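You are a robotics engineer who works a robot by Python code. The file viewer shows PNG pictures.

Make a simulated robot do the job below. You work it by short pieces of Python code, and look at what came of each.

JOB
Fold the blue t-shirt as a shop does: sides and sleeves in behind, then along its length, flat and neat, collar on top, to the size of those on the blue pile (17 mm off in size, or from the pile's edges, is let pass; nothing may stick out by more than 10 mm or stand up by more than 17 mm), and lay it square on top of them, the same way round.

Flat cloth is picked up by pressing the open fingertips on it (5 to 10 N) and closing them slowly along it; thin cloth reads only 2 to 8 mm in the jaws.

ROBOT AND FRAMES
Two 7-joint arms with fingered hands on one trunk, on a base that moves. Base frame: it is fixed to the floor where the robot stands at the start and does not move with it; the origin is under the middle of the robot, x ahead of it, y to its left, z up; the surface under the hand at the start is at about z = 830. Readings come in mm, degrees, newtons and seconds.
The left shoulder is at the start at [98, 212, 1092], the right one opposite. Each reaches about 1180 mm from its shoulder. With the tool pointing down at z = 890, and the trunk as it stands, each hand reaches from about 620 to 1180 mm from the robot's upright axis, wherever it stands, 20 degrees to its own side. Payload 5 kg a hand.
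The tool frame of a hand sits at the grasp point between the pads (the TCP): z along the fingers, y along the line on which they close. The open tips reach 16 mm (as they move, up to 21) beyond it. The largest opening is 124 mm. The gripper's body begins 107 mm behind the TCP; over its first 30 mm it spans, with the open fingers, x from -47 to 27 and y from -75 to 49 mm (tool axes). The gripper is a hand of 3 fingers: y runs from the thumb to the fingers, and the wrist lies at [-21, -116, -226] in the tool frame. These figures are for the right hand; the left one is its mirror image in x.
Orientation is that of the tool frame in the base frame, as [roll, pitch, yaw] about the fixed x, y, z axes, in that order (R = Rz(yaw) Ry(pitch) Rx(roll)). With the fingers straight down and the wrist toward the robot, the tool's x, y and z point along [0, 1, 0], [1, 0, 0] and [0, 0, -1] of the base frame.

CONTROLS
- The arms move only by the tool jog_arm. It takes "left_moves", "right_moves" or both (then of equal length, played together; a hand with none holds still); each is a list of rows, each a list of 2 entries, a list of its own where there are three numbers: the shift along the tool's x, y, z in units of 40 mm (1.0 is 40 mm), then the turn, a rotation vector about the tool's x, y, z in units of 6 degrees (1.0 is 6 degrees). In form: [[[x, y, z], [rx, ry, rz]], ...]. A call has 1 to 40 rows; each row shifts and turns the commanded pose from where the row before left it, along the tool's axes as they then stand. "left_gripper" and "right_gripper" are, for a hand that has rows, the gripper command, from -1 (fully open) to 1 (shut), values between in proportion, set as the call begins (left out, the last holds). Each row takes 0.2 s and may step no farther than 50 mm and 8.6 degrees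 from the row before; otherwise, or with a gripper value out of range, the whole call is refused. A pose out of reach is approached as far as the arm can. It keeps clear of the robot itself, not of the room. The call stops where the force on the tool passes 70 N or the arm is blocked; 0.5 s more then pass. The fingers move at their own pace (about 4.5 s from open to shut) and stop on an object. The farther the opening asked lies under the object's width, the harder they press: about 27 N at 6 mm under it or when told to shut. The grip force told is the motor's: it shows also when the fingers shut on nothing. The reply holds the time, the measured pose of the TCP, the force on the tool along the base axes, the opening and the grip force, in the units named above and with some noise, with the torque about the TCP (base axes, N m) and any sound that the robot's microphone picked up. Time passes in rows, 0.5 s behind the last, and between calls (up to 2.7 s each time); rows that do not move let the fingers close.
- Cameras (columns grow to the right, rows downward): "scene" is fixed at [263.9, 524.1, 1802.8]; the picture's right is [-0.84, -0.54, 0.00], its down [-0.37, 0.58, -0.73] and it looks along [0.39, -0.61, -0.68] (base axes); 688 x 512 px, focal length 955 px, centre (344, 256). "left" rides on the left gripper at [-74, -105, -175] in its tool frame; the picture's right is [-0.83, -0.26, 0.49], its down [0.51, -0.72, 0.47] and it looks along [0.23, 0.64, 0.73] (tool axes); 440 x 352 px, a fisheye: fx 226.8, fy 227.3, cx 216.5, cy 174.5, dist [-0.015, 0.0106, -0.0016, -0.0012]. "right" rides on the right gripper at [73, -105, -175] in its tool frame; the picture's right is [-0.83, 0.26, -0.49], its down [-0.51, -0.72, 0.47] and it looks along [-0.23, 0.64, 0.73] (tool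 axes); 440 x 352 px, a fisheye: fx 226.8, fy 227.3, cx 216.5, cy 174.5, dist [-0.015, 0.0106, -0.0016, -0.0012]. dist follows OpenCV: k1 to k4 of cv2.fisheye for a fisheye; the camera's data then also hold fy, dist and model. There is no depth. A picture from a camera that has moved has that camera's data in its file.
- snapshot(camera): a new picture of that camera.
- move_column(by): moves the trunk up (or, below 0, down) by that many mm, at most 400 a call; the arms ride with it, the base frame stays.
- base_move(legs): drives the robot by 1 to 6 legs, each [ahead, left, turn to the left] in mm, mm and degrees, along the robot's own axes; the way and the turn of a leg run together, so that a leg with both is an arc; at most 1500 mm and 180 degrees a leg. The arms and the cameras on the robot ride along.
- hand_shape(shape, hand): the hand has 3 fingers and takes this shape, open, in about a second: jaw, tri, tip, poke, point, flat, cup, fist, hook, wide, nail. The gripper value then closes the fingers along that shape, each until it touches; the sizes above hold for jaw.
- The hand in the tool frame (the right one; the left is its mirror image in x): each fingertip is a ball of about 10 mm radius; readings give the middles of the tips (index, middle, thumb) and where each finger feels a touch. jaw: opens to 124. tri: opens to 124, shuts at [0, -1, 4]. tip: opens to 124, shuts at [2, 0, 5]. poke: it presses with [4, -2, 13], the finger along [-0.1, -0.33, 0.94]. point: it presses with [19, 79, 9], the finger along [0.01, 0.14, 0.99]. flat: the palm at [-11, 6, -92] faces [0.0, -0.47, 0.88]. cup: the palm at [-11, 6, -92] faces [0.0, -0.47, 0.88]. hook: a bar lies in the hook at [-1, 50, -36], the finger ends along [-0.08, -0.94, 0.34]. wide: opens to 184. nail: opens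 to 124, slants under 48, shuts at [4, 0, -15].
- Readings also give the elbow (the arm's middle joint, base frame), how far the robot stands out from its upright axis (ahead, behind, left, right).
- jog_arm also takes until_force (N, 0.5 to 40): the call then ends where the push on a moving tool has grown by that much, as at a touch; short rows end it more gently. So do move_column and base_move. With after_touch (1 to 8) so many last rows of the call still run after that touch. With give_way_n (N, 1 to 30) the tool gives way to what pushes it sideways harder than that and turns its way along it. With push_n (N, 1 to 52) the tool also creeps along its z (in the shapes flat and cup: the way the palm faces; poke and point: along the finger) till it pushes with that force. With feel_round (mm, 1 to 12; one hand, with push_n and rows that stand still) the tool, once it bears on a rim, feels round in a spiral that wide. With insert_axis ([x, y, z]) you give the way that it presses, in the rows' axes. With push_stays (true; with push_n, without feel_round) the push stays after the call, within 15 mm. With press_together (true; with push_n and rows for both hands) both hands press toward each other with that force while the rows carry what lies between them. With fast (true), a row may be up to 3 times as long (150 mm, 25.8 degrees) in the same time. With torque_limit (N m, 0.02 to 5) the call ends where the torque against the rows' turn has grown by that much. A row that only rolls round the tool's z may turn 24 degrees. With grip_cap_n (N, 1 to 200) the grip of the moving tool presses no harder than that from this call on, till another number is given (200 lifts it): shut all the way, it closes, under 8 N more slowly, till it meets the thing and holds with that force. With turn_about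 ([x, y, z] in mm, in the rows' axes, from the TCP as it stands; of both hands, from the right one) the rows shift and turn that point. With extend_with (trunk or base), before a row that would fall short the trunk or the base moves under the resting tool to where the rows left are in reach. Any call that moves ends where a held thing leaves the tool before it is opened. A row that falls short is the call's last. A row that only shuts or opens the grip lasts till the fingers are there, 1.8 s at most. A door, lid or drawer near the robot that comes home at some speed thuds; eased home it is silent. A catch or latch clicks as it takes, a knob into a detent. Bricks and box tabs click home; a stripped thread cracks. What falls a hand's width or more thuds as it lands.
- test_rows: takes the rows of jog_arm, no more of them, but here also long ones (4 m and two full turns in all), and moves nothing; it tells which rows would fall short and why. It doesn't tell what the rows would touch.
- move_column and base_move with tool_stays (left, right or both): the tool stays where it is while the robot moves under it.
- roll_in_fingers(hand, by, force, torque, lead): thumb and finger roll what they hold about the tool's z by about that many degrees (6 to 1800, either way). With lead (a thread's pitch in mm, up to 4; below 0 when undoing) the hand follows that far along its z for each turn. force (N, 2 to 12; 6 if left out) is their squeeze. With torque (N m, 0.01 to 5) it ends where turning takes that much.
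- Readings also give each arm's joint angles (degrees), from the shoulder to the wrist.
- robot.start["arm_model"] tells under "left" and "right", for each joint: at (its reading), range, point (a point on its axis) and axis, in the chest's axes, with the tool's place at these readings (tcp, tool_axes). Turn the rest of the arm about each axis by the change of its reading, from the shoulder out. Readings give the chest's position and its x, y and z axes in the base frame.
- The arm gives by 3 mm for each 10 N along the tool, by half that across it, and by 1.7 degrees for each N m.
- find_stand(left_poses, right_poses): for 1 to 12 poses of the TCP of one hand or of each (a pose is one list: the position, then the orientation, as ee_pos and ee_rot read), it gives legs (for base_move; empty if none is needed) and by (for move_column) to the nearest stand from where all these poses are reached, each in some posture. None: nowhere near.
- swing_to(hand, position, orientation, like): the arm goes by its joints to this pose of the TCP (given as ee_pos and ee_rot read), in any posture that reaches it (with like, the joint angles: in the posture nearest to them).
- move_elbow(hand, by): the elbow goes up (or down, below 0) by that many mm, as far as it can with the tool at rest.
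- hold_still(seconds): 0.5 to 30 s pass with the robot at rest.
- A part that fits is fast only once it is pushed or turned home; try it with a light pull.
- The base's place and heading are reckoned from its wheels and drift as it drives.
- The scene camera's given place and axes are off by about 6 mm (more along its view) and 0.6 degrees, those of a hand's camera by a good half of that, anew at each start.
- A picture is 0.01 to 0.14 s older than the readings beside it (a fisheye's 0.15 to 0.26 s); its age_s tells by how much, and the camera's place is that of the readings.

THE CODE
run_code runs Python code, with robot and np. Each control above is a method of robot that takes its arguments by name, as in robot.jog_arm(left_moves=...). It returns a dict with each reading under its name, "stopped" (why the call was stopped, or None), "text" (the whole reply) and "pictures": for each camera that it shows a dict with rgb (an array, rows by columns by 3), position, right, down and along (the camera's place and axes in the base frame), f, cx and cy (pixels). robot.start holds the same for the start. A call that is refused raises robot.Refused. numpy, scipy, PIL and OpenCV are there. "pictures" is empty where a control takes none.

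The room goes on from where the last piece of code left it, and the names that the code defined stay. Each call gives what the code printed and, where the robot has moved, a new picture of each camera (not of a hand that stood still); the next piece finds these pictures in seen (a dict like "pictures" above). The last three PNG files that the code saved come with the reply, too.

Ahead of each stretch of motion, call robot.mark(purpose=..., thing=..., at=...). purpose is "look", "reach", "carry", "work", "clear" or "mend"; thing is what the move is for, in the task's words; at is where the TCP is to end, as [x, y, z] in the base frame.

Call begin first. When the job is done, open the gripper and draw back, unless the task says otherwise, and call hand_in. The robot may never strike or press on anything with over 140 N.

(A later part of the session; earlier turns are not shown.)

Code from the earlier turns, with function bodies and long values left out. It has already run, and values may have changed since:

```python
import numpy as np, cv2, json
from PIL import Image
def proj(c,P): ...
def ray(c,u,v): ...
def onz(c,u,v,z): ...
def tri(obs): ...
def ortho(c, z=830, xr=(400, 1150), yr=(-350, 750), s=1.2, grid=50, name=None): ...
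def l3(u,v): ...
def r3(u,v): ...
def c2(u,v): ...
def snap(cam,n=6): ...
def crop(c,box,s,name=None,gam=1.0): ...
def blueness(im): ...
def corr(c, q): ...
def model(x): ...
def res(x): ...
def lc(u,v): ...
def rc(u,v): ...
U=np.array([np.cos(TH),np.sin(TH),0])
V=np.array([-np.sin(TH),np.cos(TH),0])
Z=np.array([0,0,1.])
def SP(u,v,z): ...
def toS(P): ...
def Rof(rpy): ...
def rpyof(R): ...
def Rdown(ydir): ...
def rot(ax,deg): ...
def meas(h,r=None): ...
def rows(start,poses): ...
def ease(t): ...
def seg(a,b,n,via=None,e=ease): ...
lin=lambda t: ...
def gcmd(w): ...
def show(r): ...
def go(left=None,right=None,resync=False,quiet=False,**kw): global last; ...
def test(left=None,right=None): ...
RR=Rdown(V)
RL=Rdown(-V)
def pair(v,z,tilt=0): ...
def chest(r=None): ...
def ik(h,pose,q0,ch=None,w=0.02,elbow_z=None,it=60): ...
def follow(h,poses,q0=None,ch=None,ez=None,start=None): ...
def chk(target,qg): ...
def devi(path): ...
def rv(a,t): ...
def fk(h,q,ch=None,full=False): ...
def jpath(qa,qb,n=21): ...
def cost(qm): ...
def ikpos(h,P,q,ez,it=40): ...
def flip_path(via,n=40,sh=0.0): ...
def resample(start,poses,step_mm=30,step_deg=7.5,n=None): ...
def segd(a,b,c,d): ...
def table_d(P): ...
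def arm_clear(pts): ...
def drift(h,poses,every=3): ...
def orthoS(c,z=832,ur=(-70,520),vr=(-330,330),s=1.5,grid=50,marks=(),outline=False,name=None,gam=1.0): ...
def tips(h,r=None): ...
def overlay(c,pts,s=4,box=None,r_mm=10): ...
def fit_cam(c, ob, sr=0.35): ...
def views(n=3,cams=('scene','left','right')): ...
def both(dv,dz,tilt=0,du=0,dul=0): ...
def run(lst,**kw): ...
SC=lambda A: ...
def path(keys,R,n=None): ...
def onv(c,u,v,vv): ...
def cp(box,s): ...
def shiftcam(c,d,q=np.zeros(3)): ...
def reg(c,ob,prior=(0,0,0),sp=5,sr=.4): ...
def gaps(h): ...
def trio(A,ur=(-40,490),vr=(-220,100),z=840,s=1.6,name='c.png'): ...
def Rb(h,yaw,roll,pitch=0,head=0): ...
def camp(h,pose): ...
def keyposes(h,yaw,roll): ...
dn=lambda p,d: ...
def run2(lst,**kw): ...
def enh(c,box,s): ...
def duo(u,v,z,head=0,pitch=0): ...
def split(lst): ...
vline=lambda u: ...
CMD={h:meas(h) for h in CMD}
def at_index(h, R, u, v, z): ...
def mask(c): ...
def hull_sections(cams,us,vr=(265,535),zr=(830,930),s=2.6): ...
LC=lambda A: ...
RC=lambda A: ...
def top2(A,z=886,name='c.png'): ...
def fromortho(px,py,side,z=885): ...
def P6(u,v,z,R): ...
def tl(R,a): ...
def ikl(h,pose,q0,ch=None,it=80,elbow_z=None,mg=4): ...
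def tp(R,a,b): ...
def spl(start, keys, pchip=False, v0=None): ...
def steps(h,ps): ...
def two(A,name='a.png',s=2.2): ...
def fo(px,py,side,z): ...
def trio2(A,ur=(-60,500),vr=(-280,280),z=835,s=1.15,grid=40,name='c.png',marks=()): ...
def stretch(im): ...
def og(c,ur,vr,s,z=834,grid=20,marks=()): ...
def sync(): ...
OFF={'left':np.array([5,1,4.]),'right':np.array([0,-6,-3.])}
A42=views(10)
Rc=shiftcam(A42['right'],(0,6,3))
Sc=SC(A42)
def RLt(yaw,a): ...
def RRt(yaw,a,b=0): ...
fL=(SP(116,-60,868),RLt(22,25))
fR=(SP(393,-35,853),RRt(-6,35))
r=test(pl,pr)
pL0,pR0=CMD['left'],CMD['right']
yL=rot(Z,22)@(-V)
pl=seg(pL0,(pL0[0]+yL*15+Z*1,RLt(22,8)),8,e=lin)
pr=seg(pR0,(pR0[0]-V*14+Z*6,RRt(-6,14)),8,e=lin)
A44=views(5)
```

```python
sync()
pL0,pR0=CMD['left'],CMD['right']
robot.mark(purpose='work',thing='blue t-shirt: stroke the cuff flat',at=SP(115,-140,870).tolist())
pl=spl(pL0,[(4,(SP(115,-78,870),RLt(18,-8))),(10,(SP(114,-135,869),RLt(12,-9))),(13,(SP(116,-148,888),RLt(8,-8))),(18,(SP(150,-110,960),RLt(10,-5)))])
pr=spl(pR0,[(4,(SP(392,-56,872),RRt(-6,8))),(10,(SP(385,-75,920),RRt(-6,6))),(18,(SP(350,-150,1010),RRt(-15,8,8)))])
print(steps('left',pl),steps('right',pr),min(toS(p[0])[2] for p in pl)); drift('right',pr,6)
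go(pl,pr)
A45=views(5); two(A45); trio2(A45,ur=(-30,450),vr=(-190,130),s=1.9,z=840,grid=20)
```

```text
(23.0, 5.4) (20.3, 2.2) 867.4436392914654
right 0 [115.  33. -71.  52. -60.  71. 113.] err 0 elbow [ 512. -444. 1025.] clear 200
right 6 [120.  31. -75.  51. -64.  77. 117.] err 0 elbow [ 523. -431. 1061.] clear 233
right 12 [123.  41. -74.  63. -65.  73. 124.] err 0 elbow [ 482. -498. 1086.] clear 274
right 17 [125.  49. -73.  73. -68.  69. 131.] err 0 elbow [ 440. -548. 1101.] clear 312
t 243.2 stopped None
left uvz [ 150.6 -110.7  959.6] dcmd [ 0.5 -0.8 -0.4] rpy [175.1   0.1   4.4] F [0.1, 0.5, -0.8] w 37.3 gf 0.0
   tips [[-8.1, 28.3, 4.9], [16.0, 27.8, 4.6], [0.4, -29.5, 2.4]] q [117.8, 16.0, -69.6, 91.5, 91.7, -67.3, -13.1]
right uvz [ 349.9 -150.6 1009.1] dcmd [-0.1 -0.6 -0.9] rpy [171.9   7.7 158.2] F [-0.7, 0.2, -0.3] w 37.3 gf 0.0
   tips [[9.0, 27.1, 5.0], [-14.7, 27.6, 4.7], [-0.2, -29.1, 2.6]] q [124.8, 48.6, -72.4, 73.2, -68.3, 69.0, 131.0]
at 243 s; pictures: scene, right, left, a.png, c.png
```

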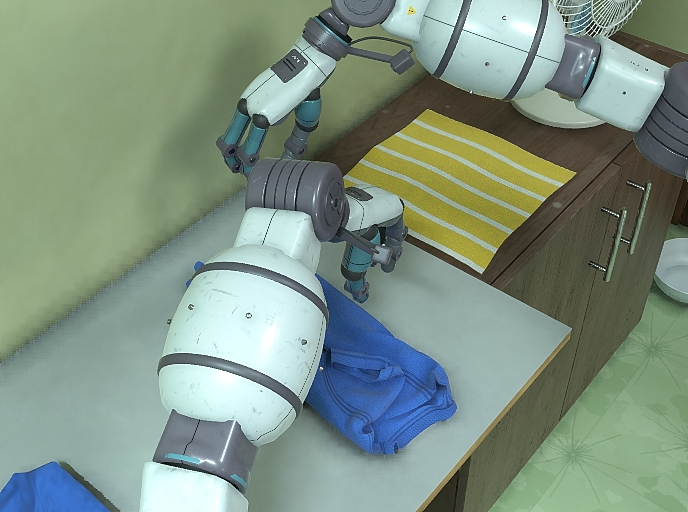

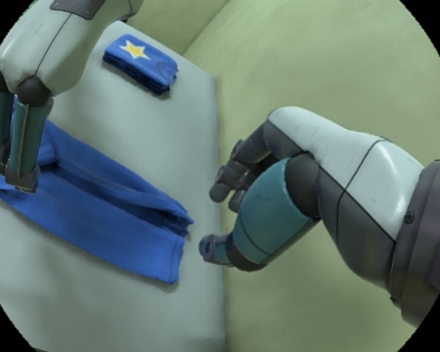

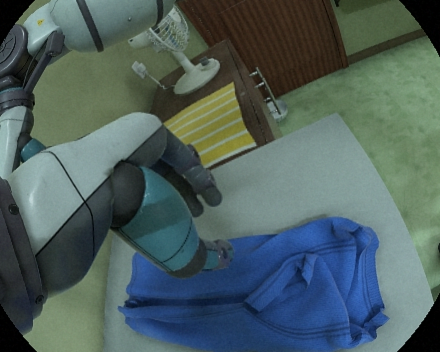

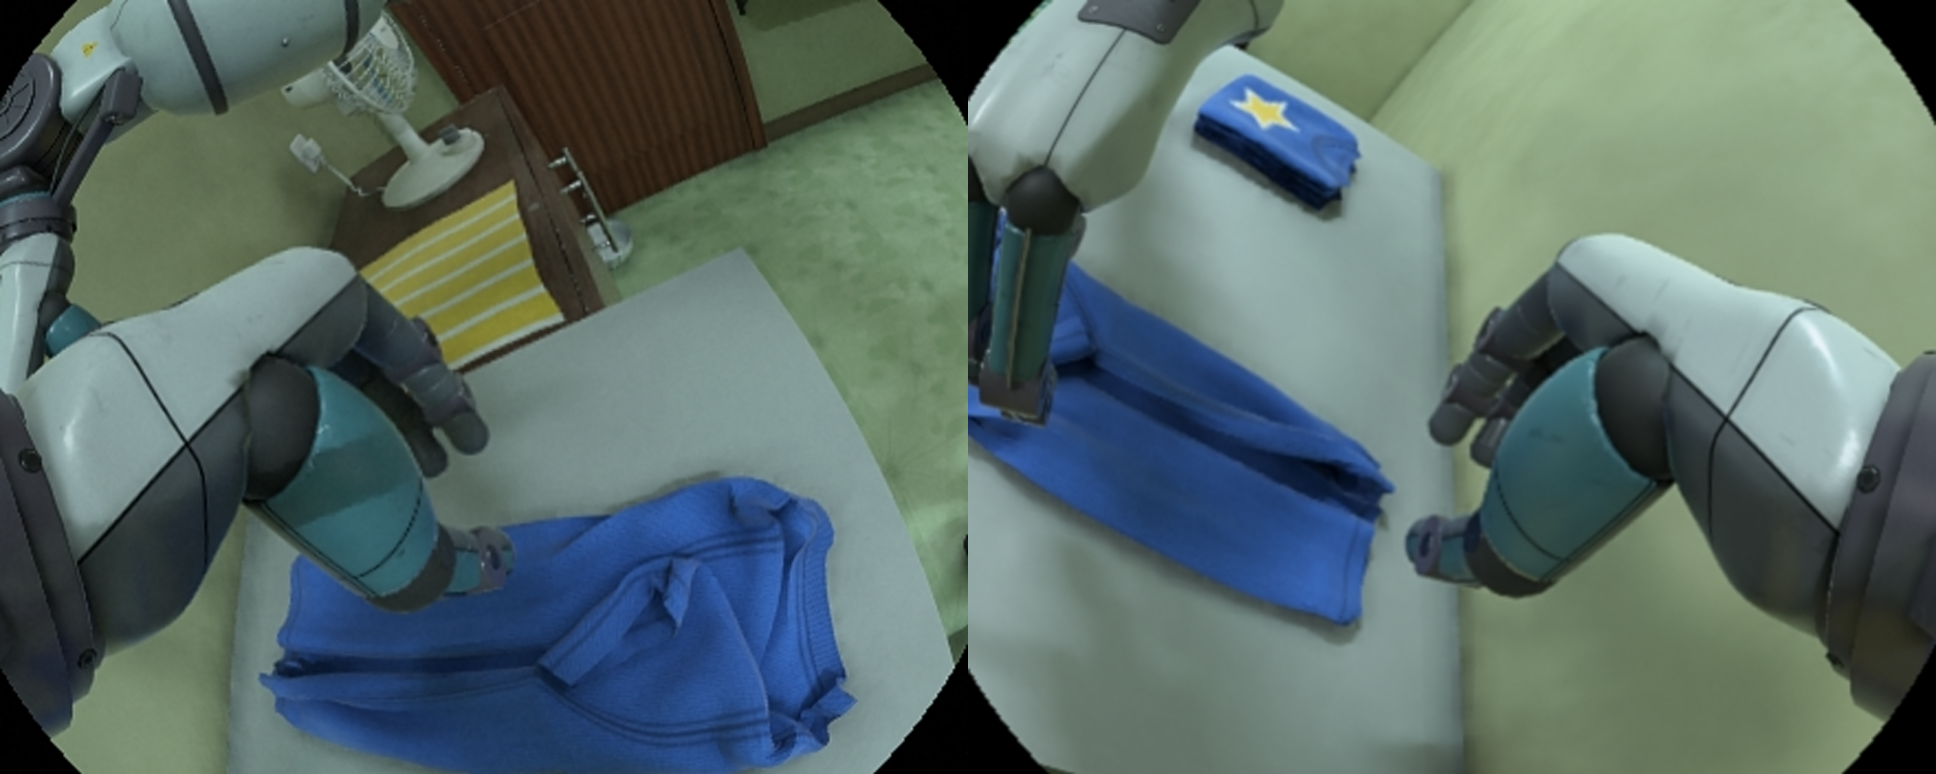

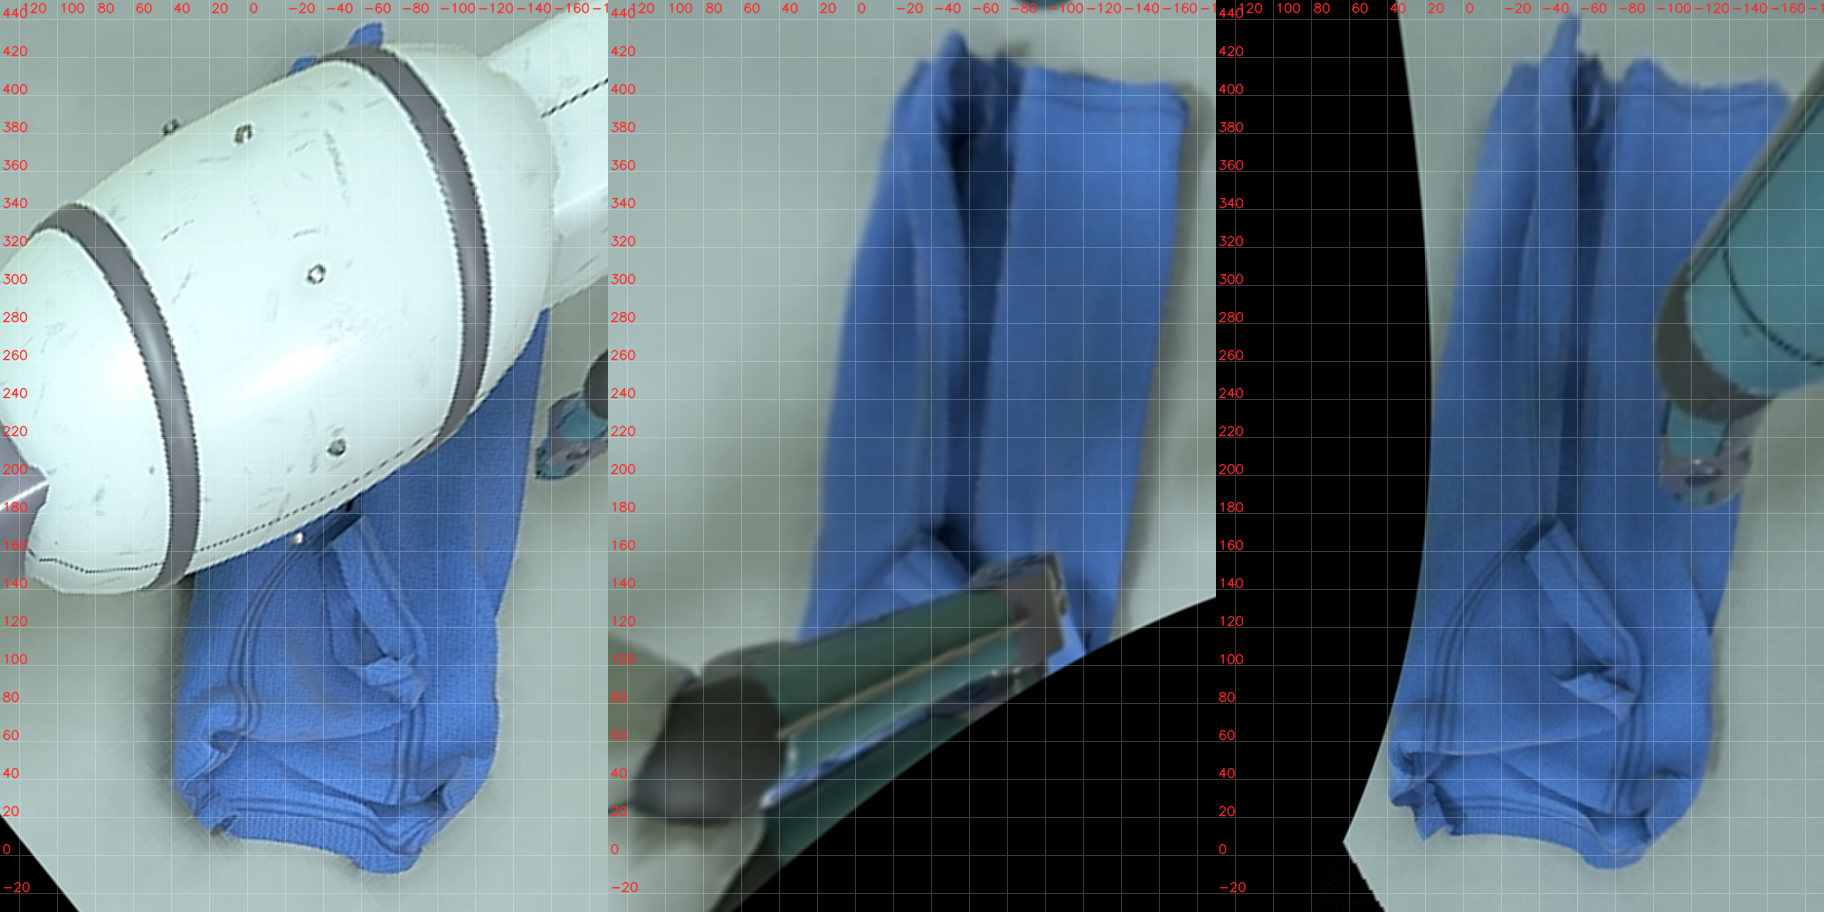

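```python
A45=views(14)
Lc=shiftcam(A45['left'],(-5,-1,-4)); Rc=shiftcam(A45['right'],(0,6,3)); Sc=SC(A45)
print(toS(Lc['position']),toS(Rc['position']))
bS=(300,315,470,465); bL=(235,205,405,352)
Image.fromarray(np.hstack([enh(A45['scene'],bS,5.6)[:820],enh(A45['left'],bL,5.6)[:820]])).save('a.png')
bR=(90,170,210,295); bL2=(105,235,225,352)
Image.fromarray(np.hstack([enh(A45['right'],bR,7.5)[:870],enh(A45['left'],bL2,7.5)[:870]])).save('b.png')
```

```text
[  53.7   -7.1 1120.8] [ 223.3 -241.9 1158.1]
at 243 s; pictures: a.png, b.png
```

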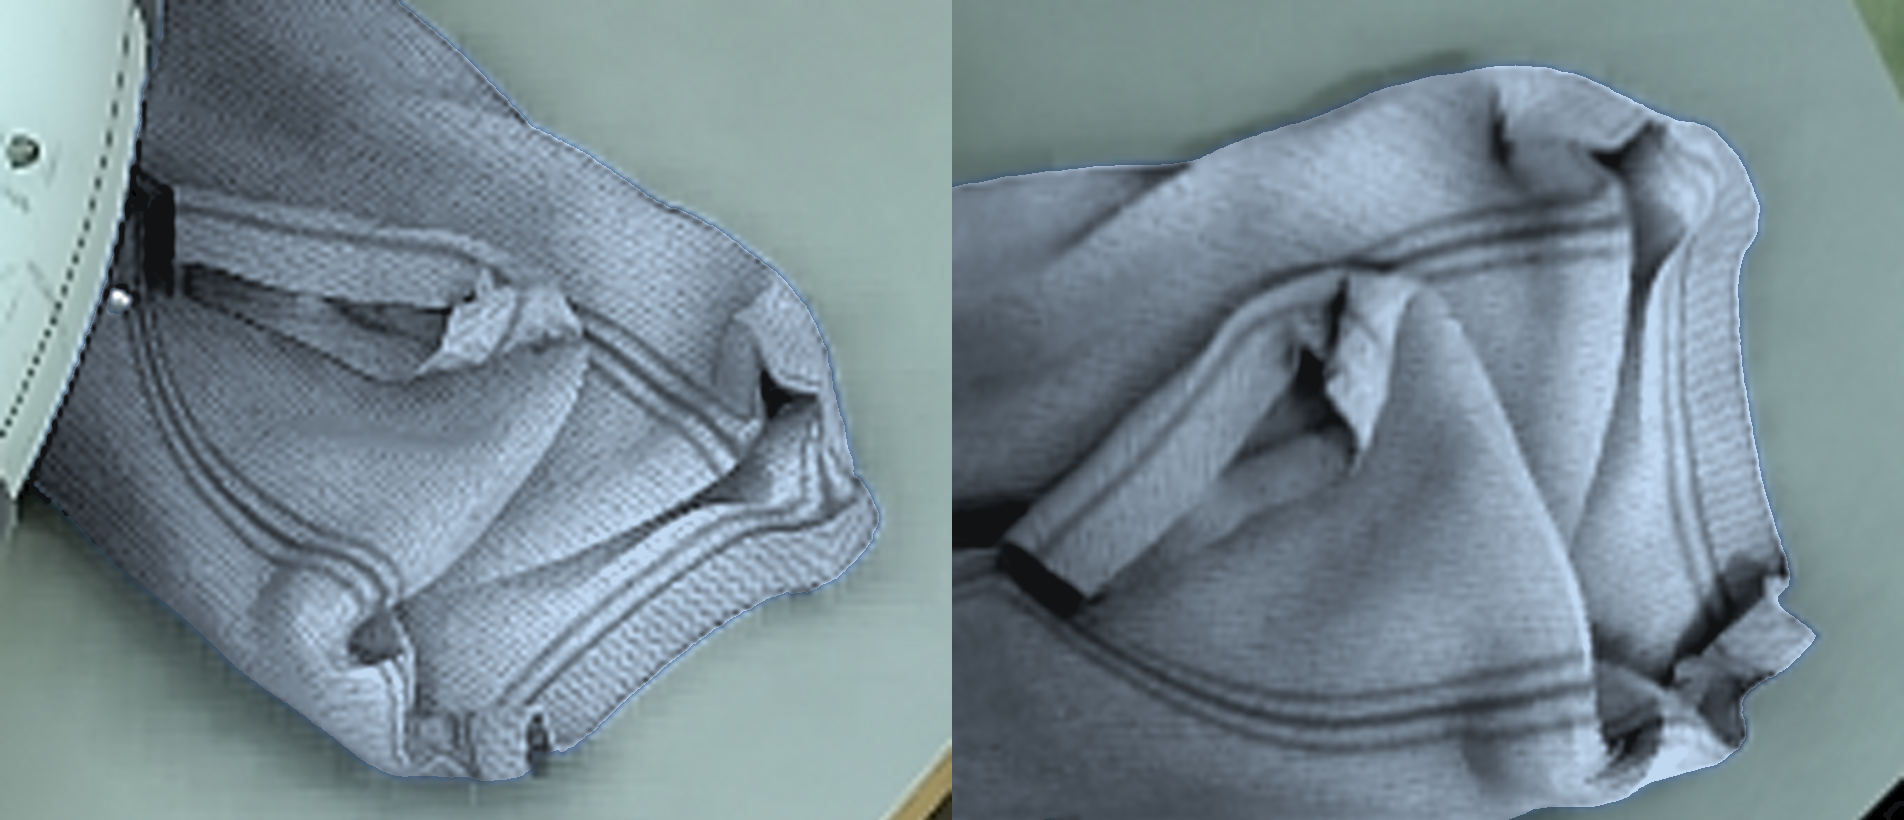

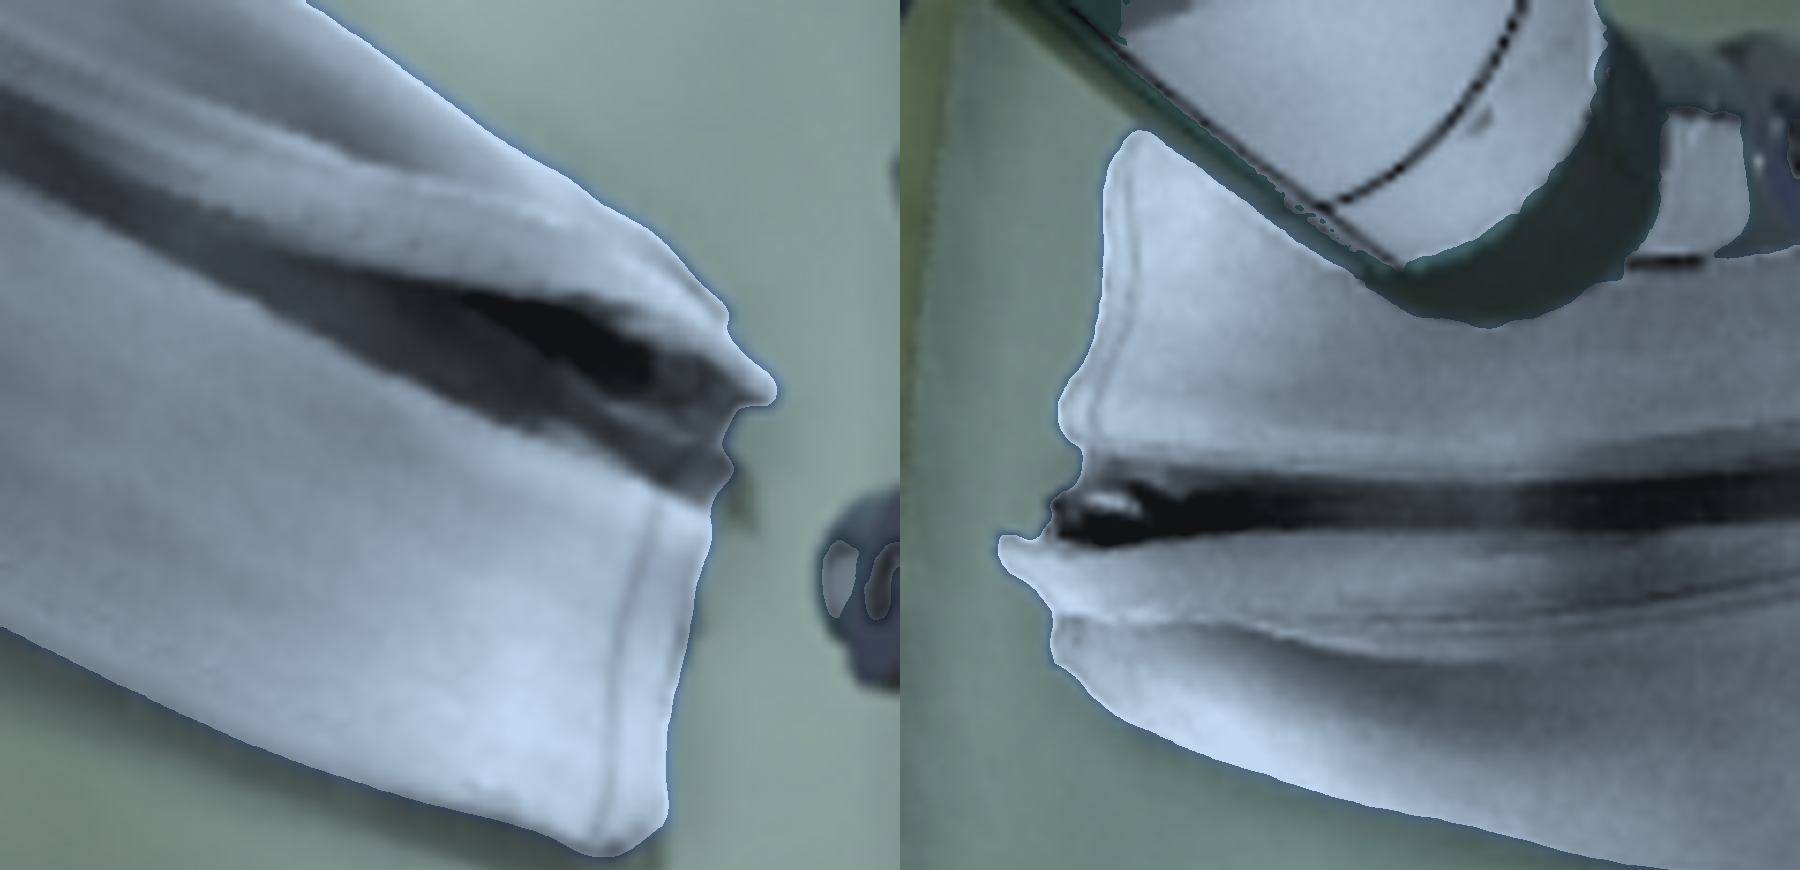

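```python
fS=cp(bS,5.6); fL_=cp(bL,5.6); fR_=cp(bR,7.5); fL2=cp(bL2,7.5)
pts={'cuff tip':((418,375),(1352,470)),'tab top':((484,268),(1345,278)),'cuff fold end':((582,335),(1420,285)),'cuff low':((172,290),(1083,600)),'cuff low2':((175,205),(1008,542)),
'L seam top':((400,598),(1592,685)),'R seam top':((745,460),(1627,212)),'R peak':((878,518),(1758,210)),'R hole':((768,385),(1610,160)),'L hole':((372,645),(1630,745)),'L peak':((528,778),(1814,636))}
for k,(a,b) in pts.items():
    P,e=tri([(Sc,*fS(*a)),(Lc,*fL_(b[0]-952,b[1]))]); print(k,np.round(toS(P),0),e)
pts={'hem L tip':((776,390),(1000,545)),'hem R flap':((710,515),(1062,425)),'hem R corner':((605,855),(1140,131)),'hem L fold':((728,318),(1053,655))}
for k,(a,b) in pts.items():
    P,e=tri([(Rc,*fR_(*a)),(Lc,*fL2(b[0]-900,b[1]))]); print(k,np.round(toS(P),0),e)
```

```text
cuff tip [ 92. -45. 852.] [0.3, 0.3]
tab top [ 89. -77. 864.] [8.0, 8.0]
cuff fold end [ 70. -79. 852.] [1.0, 1.0]
cuff low [155. -31. 848.] [0.5, 0.5]
cuff low2 [167. -47. 856.] [0.9, 0.9]
L seam top [ 54.  12. 860.] [0.2, 0.2]
R seam top [ 23. -79. 844.] [1.9, 1.9]
R peak [ -8. -72. 851.] [5.9, 5.9]
R hole [ 24. -86. 862.] [1.1, 1.1]
L hole [ 50.  26. 862.] [0.5, 0.5]
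L peak [ 10.  21. 843.] [1.4, 1.4]
hem L tip [427. -57. 849.] [0.6, 0.6]
hem R flap [415. -91. 841.] [0.3, 0.3]
hem R corner [ 395. -173.  837.] [1.6, 1.6]
hem L fold [424. -30. 832.] [1.4, 1.4]
at 243 s; pictures: none, as the robot has not moved
```

```python
sync()
def tip_pose(h,R,u,v,z,which):
    # true place of a tip's middle (shut hand) -> told TCP pose
    t={'thumb':np.array([0,-10,3.5]),'fingers':np.array([4 if h=='left' else -4,5,5.]),'mid':np.array([0,0,4.])}[which]
    return (SP(u,v,z)+OFF[h][0]*U+OFF[h][1]*V+OFF[h][2]*Z-R@t,R)
RpL=RLt(-5,-27); RpR=RRt(-5,27)
pin=tip_pose('left',RpL,108,17,858,'thumb')
st=tip_pose('right',RpR,95,-42,885,'thumb')
print(toS(pin[0]),toS(st[0]))
pl=spl(CMD['left'],[(9,(SP(118,-5,935),RLt(-2,-20))),(16,pin)]); pl+=[pl[-1]]*4
pr=spl(CMD['right'],[(10,(SP(230,-140,985),RRt(-10,18,4))),(20,st)])
print(steps('left',pl),steps('right',pr)); drift('left',pl,5); drift('right',pr,5)
print([round(np.linalg.norm(a[0]-b[0])) for a,b in zip(pl,pr)])
r=test(pl,pr)
if r['text'].startswith('every row'):
    robot.mark(purpose='reach',thing='blue t-shirt: hold the second fold and smooth the cuff',at=st[0].tolist())
    go(pl,pr,left_gripper=gcmd(4),right_gripper=gcmd(4))
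    go(left=[CMD['left']]*5,push_n=6,push_stays=True,resync=True)
    A46=views(4); two(A46)
```

```text
[112.4  10.7 869.7] [ 95.6 -40.7 889.7]
(16.7, 2.8) (25.7, 1.8)
left 0 [118.  16. -69.  92.  92. -67. -14.] err 0 elbow [ 563.  315. 1039.] clear 209
left 5 [111.  25. -64.  97. 100. -65. -26.] err 0 elbow [534. 383. 994.] clear 167
left 10 [100.  31. -58.  99. 110. -64. -43.] err 0 elbow [490. 432. 929.] clear 124
left 15 [ 95.  31. -57.  98. 112. -63. -50.] err 0 elbow [472. 435. 895.] clear 97
left 19 [ 95.  31. -57.  98. 112. -63. -50.] err 0 elbow [472. 435. 895.] clear 97
right 0 [125.  49. -72.  73. -68.  69. 131.] err 0 elbow [ 439. -549. 1099.] clear 311
right 5 [122.  55. -70.  82. -63.  67. 131.] err 0 elbow [ 402. -582. 1084.] clear 317
right 10 [114.  63. -67.  96. -56.  60. 130.] err 0 elbow [ 344. -622. 1057.] clear 298
right 15 [105.  66. -68. 109. -52.  48. 128.] err 0 elbow [ 312. -636. 1028.] clear 231
right 19 [102.  66. -69. 113. -52.  44. 127.] err 0 elbow [ 309. -635. 1017.] clear 203
[209, 209, 208, 208, 208, 209, 208, 206, 202, 193, 180, 165, 147, 128, 109, 91, 76, 66, 60, 58]
every row is in reach
left fingertips at the last pose, as now bent (base frame): [[671.0, -117.0, 879.0], [695.0, -122.0, 879.0], [689.0, -68.0, 855.0]]
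right fingertips at the last pose, as now bent (base frame): [[658.0, -114.0, 898.0], [682.0, -117.0, 898.0], [658.0, -166.0, 874.0]]
t 247.6 stopped None
left uvz [115.9  13.3 870.4] dcmd [3.7 2.2 0.7] rpy [152.1   0.7  -9.9] F [7.2, 8.3, -1.5] w 4.6 gf 0.1
   tips [[-7.3, 10.9, 4.9], [16.2, 12.9, 5.0], [0.6, -13.5, 3.8]] q [94.4, 31.3, -55.6, 97.5, 112.1, -62.6, -49.8]
right uvz [ 94.  -42.7 891. ] dcmd [-1.8 -1.8  1.3] rpy [152.3   0.4 169.4] F [-7.4, -7.5, 0.3] w 4.2 gf 0.0
   tips [[8.7, 10.3, 5.4], [-15.0, 11.1, 5.0], [-0.2, -13.5, 2.6]] q [102.5, 66.7, -69.0, 113.6, -51.1, 43.6, 125.1]
t 249.2 stopped None
left uvz [115.8  13.  869.3] dcmd [ 3.6  1.9 -0.4] rpy [151.9   0.8  -9.8] F [9.2, 10.6, -0.7] w 5.9 gf 0.1
   tips [[-8.3, 9.3, 4.5], [16.0, 12.5, 4.2], [0.6, -13.5, 3.8]] q [94.3, 31.2, -55.5, 97.5, 112.2, -62.5, -49.9]
right uvz [ 93.7 -43.  890.5] dcmd [-2.2 -2.1  0.8] rpy [152.3   0.4 169.5] F [-9.3, -9.6, -0.3] w 4.6 gf 0.1
   tips [[8.7, 10.3, 5.4], [-16.0, 11.1, 5.4], [-0.2, -13.5, 2.6]] q [102.4, 66.7, -69.0, 113.6, -51.0, 43.6, 124.9]
at 249 s; pictures: scene, right, left, a.png
```

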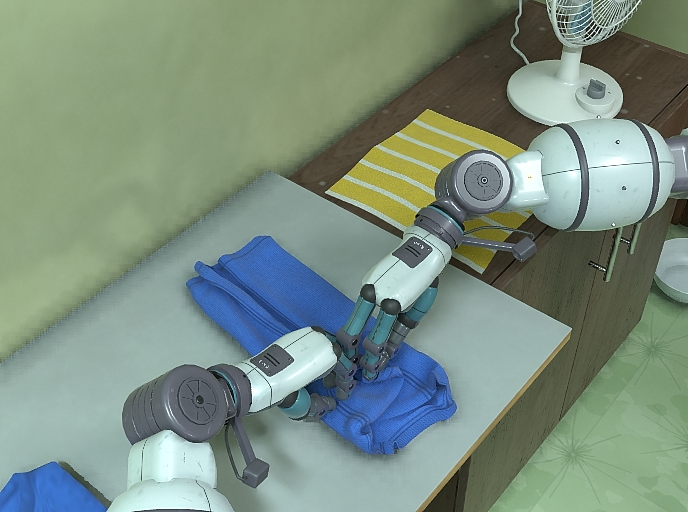

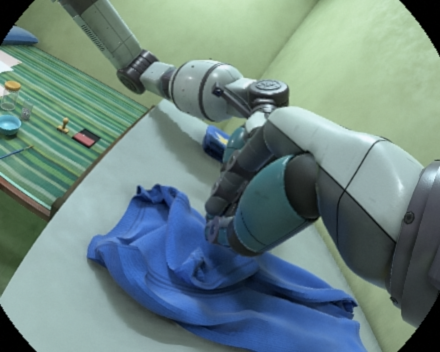

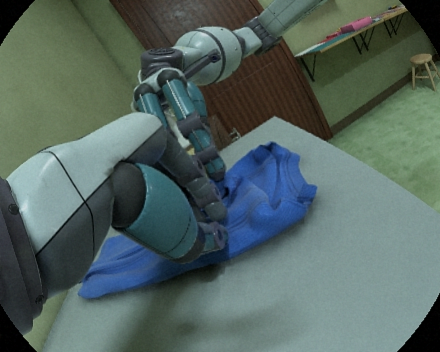

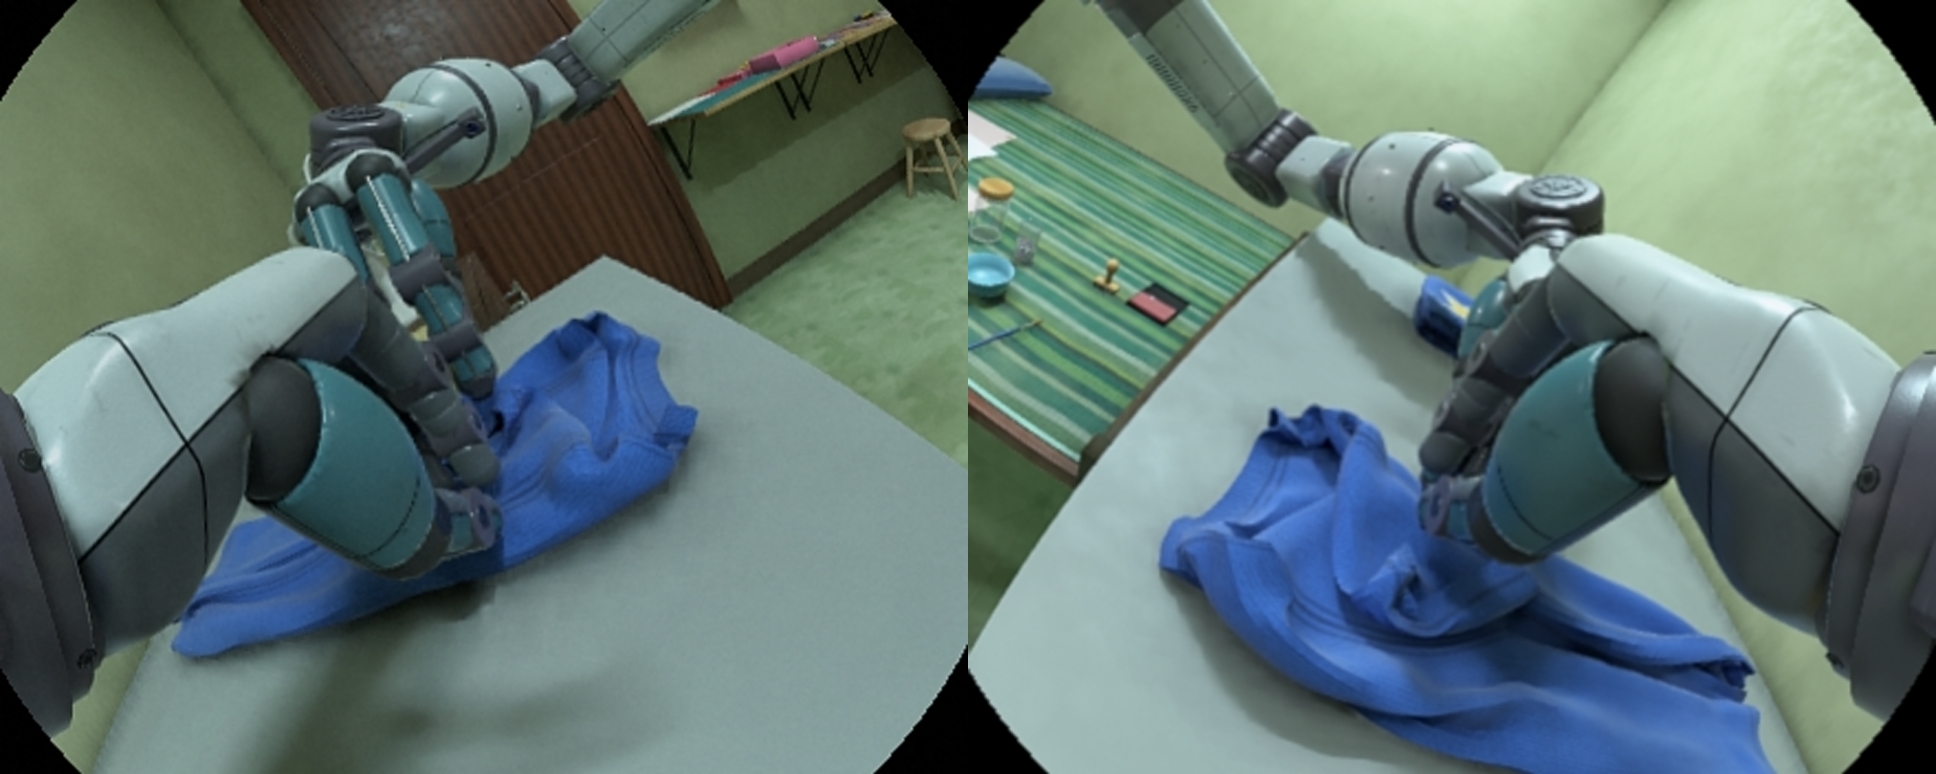

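```python
sync()
robot.mark(purpose='mend',thing='hands touched each other: part them',at=(CMD['right'][0]-V*16).tolist())
go(seg(CMD['left'],(CMD['left'][0]+V*5+U*4,RpL),3),seg(CMD['right'],(CMD['right'][0]-V*17-U*3,RpR),3))
last=robot.move_elbow(hand='left',by=70); print(last['left_elbow'],last['left_wrist_force']); sync()
robot.mark(purpose='work',thing='blue t-shirt: hold the second fold down',at=(CMD['left'][0]-Z*12).tolist())
go(left=seg(CMD['left'],(CMD['left'][0]-Z*9,RpL),3,e=lin),quiet=True)
go(left=[CMD['left']]*5,push_n=6,push_stays=True,resync=True)
print([toS(t) for t in tips('left')],[toS(t) for t in tips('right')])
A46=views(4); two(A46)
```

```text
t 250.3 stopped None
left uvz [117.5  14.9 868.1] dcmd [-2.6 -2.9 -1.2] rpy [153.9  -0.3 -10.9] F [3.1, 0.6, -0.7] w 5.3 gf 0.0
   tips [[-7.7, 11.5, 5.2], [15.0, 12.1, 5.1], [0.6, -13.5, 3.8]] q [95.3, 31.0, -56.2, 97.1, 111.3, -63.9, -50.4]
right uvz [ 91.8 -56.4 889.7] dcmd [ 1.4  3.5 -0.8] rpy [153.4  -0.1 169.8] F [-3.4, -0.1, -0.6] w 5.4 gf 0.0
   tips [[8.7, 10.3, 5.4], [-16.0, 15.5, 6.2], [-0.2, -13.5, 2.6]] q [102.5, 67.7, -68.8, 113.2, -50.5, 45.4, 124.6]
[487.9, 461.0, 968.9] [0.5, 0.4, -0.2]
t 254.0 stopped None
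left uvz [116.9  13.  857.6] dcmd [ 0.1 -1.1 -2.2] rpy [153.2  -0.4 -10.9] F [0.3, 0.7, 4.4] w 4.8 gf 0.0
   tips [[-7.7, 11.5, 5.2], [15.4, 11.5, 4.7], [-0.6, -11.5, 3.5]] q [105.2, 35.4, -71.9, 97.1, 123.2, -53.5, -57.3]
right uvz [ 92.5 -57.2 890.1] dcmd [-0.3  0.   0.3] rpy [153.7  -0.5 169.4] F [0.0, 0.5, -0.7] w 5.3 gf 0.2
   tips [[8.7, 10.3, 5.4], [-15.2, 12.6, 3.8], [-0.2, -13.5, 2.6]] q [103.0, 67.6, -68.9, 113.1, -50.8, 45.8, 125.6]
[array([108.1,   1.2, 858.1]), array([131.1,  -0.8, 858.7]), array([117.2,  21.7, 849.3])] [array([ 84.9, -44.9, 889.9]), array([108.8, -45.6, 892.1]), array([ 91.7, -68.1, 881.8])]
at 254 s; pictures: scene, right, left, a.png
```

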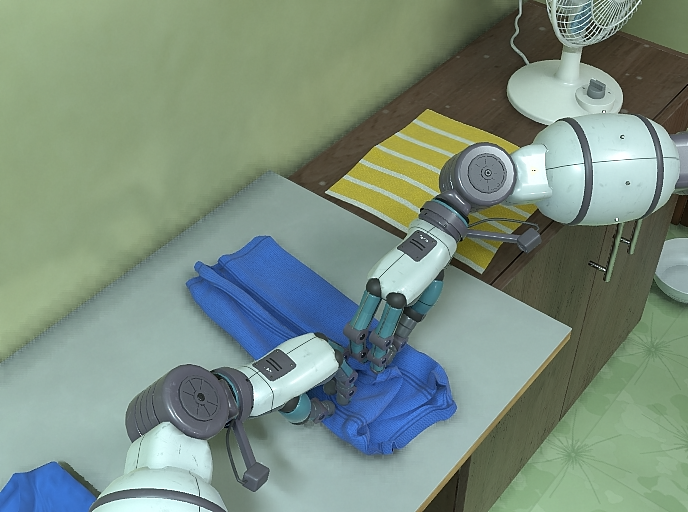

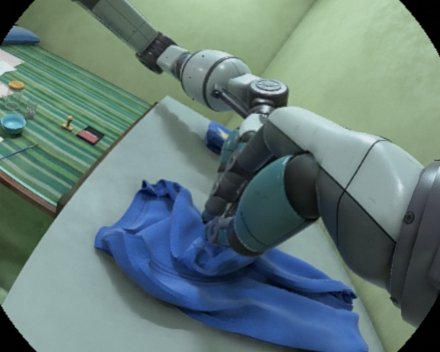

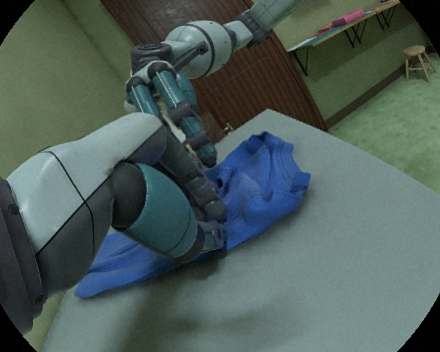

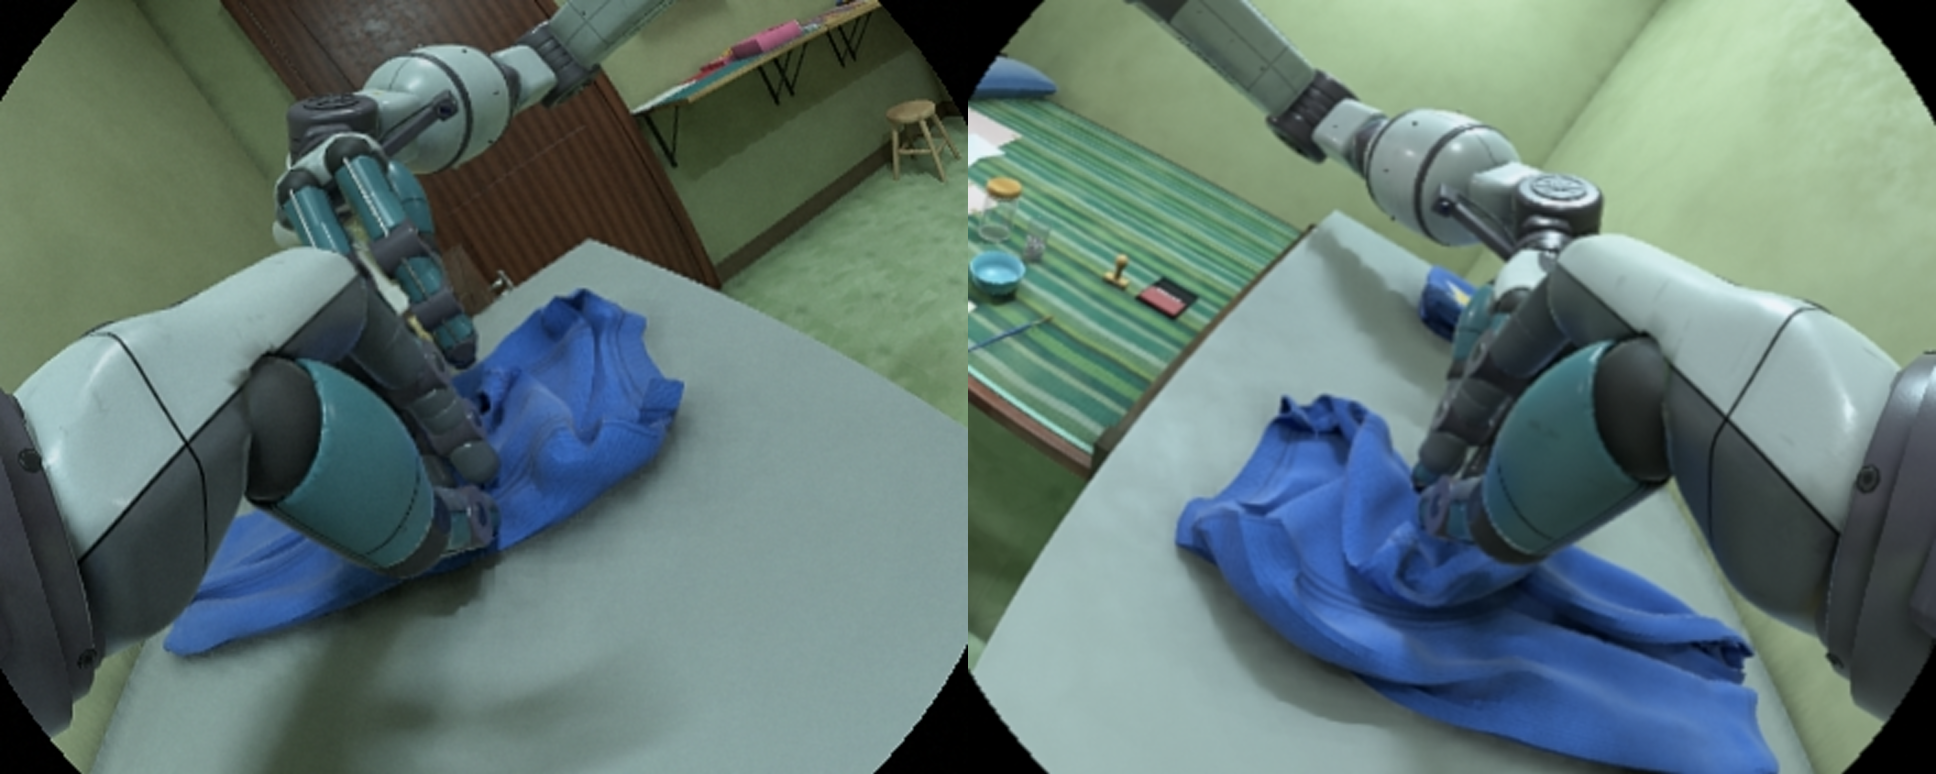

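```python
RpR2=RRt(-5,30)
a=tip_pose('right',RpR2,84,-66,853,'thumb')
print(toS(a[0]))
robot.mark(purpose='work',thing='blue t-shirt: stroke the cuff flat',at=(a[0]-V*45).tolist())
go(right=seg(CMD['right'],a,6,via=a[0]+Z*22),until_force=2.5,resync=True)
a=(CMD['right'][0],RpR2)
go(right=seg(a,(a[0]-V*46-U*5,RpR2),10,e=lin),push_n=3,resync=True)
b=tip_pose('right',RpR2,128,-100,890,'thumb')
go(right=seg(CMD['right'],b,6,via=CMD['right'][0]+Z*40))
A47=views(6); two(A47); Image.fromarray(enh(A47['scene'],(290,310,470,470),5.5)).save('b.png')
```

```text
[ 84.6 -65.1 858. ]
t 256.0 stopped None
left uvz [116.5  10.9 854.2] dcmd [-0.6 -2.  -3.4] rpy [153.2  -0.4 -10.9] F [-0.5, 1.3, 4.8] w 3.8 gf 1.4
   tips [[-7.6, 10.1, 3.9], [15.7, 10.7, 5.2], [-0.2, -7.2, 2.0]] q [104.9, 35.2, -71.9, 97.0, 123.0, -53.3, -57.4]
right uvz [ 84.1 -65.8 858.5] dcmd [-0.5 -0.6  0.5] rpy [150.1   0.2 169.4] F [-0.3, 0.6, -0.6] w 5.3 gf 0.2
   tips [[8.7, 10.3, 5.4], [-15.2, 12.6, 3.8], [-0.2, -13.5, 2.6]] q [96.6, 69.4, -67.2, 113.3, -45.7, 42.7, 116.4]
t 258.6 stopped None
left uvz [116.6  10.8 854.4] dcmd [-0.5 -2.2 -3.2] rpy [153.2  -0.4 -10.9] F [-0.3, 0.7, 5.4] w 2.4 gf 0.4
   tips [[-8.4, 10.3, 4.8], [15.7, 10.7, 5.2], [-1.4, -6.9, 2.5]] q [104.9, 35.2, -71.9, 97.0, 123.0, -53.3, -57.4]
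right uvz [  80.  -104.3  847.4] dcmd [  1.6   7.4 -11.1] rpy [150.1   0.2 169.4] F [0.4, 2.0, 1.3] w 4.2 gf 0.0
   tips [[8.7, 10.3, 5.4], [-16.3, 11.3, 5.1], [1.0, -10.2, 2.9]] q [93.5, 72.7, -65.6, 112.3, -41.6, 45.1, 110.6]
t 260.2 stopped None
left uvz [116.1  10.6 854.3] dcmd [-1.  -2.3 -3.3] rpy [153.2  -0.4 -10.9] F [0.2, 1.2, 5.9] w 2.4 gf 0.9
   tips [[-8.4, 10.3, 4.8], [15.7, 10.7, 5.2], [0.2, -7.5, 1.5]] q [104.9, 35.2, -71.9, 97.1, 122.9, -53.2, -57.2]
right uvz [128.8 -99.2 894.3] dcmd [ 0.2 -0.1 -0.7] rpy [149.8  -0.3 169.6] F [-0.1, 0.6, -0.7] w 3.5 gf 0.1
   tips [[8.7, 10.3, 5.4], [-16.3, 11.3, 5.1], [-0.3, -13.4, 4.2]] q [98.8, 67.9, -63.9, 105.7, -42.8, 50.5, 115.7]
at 260 s; pictures: scene, right, left, a.png, b.png
```

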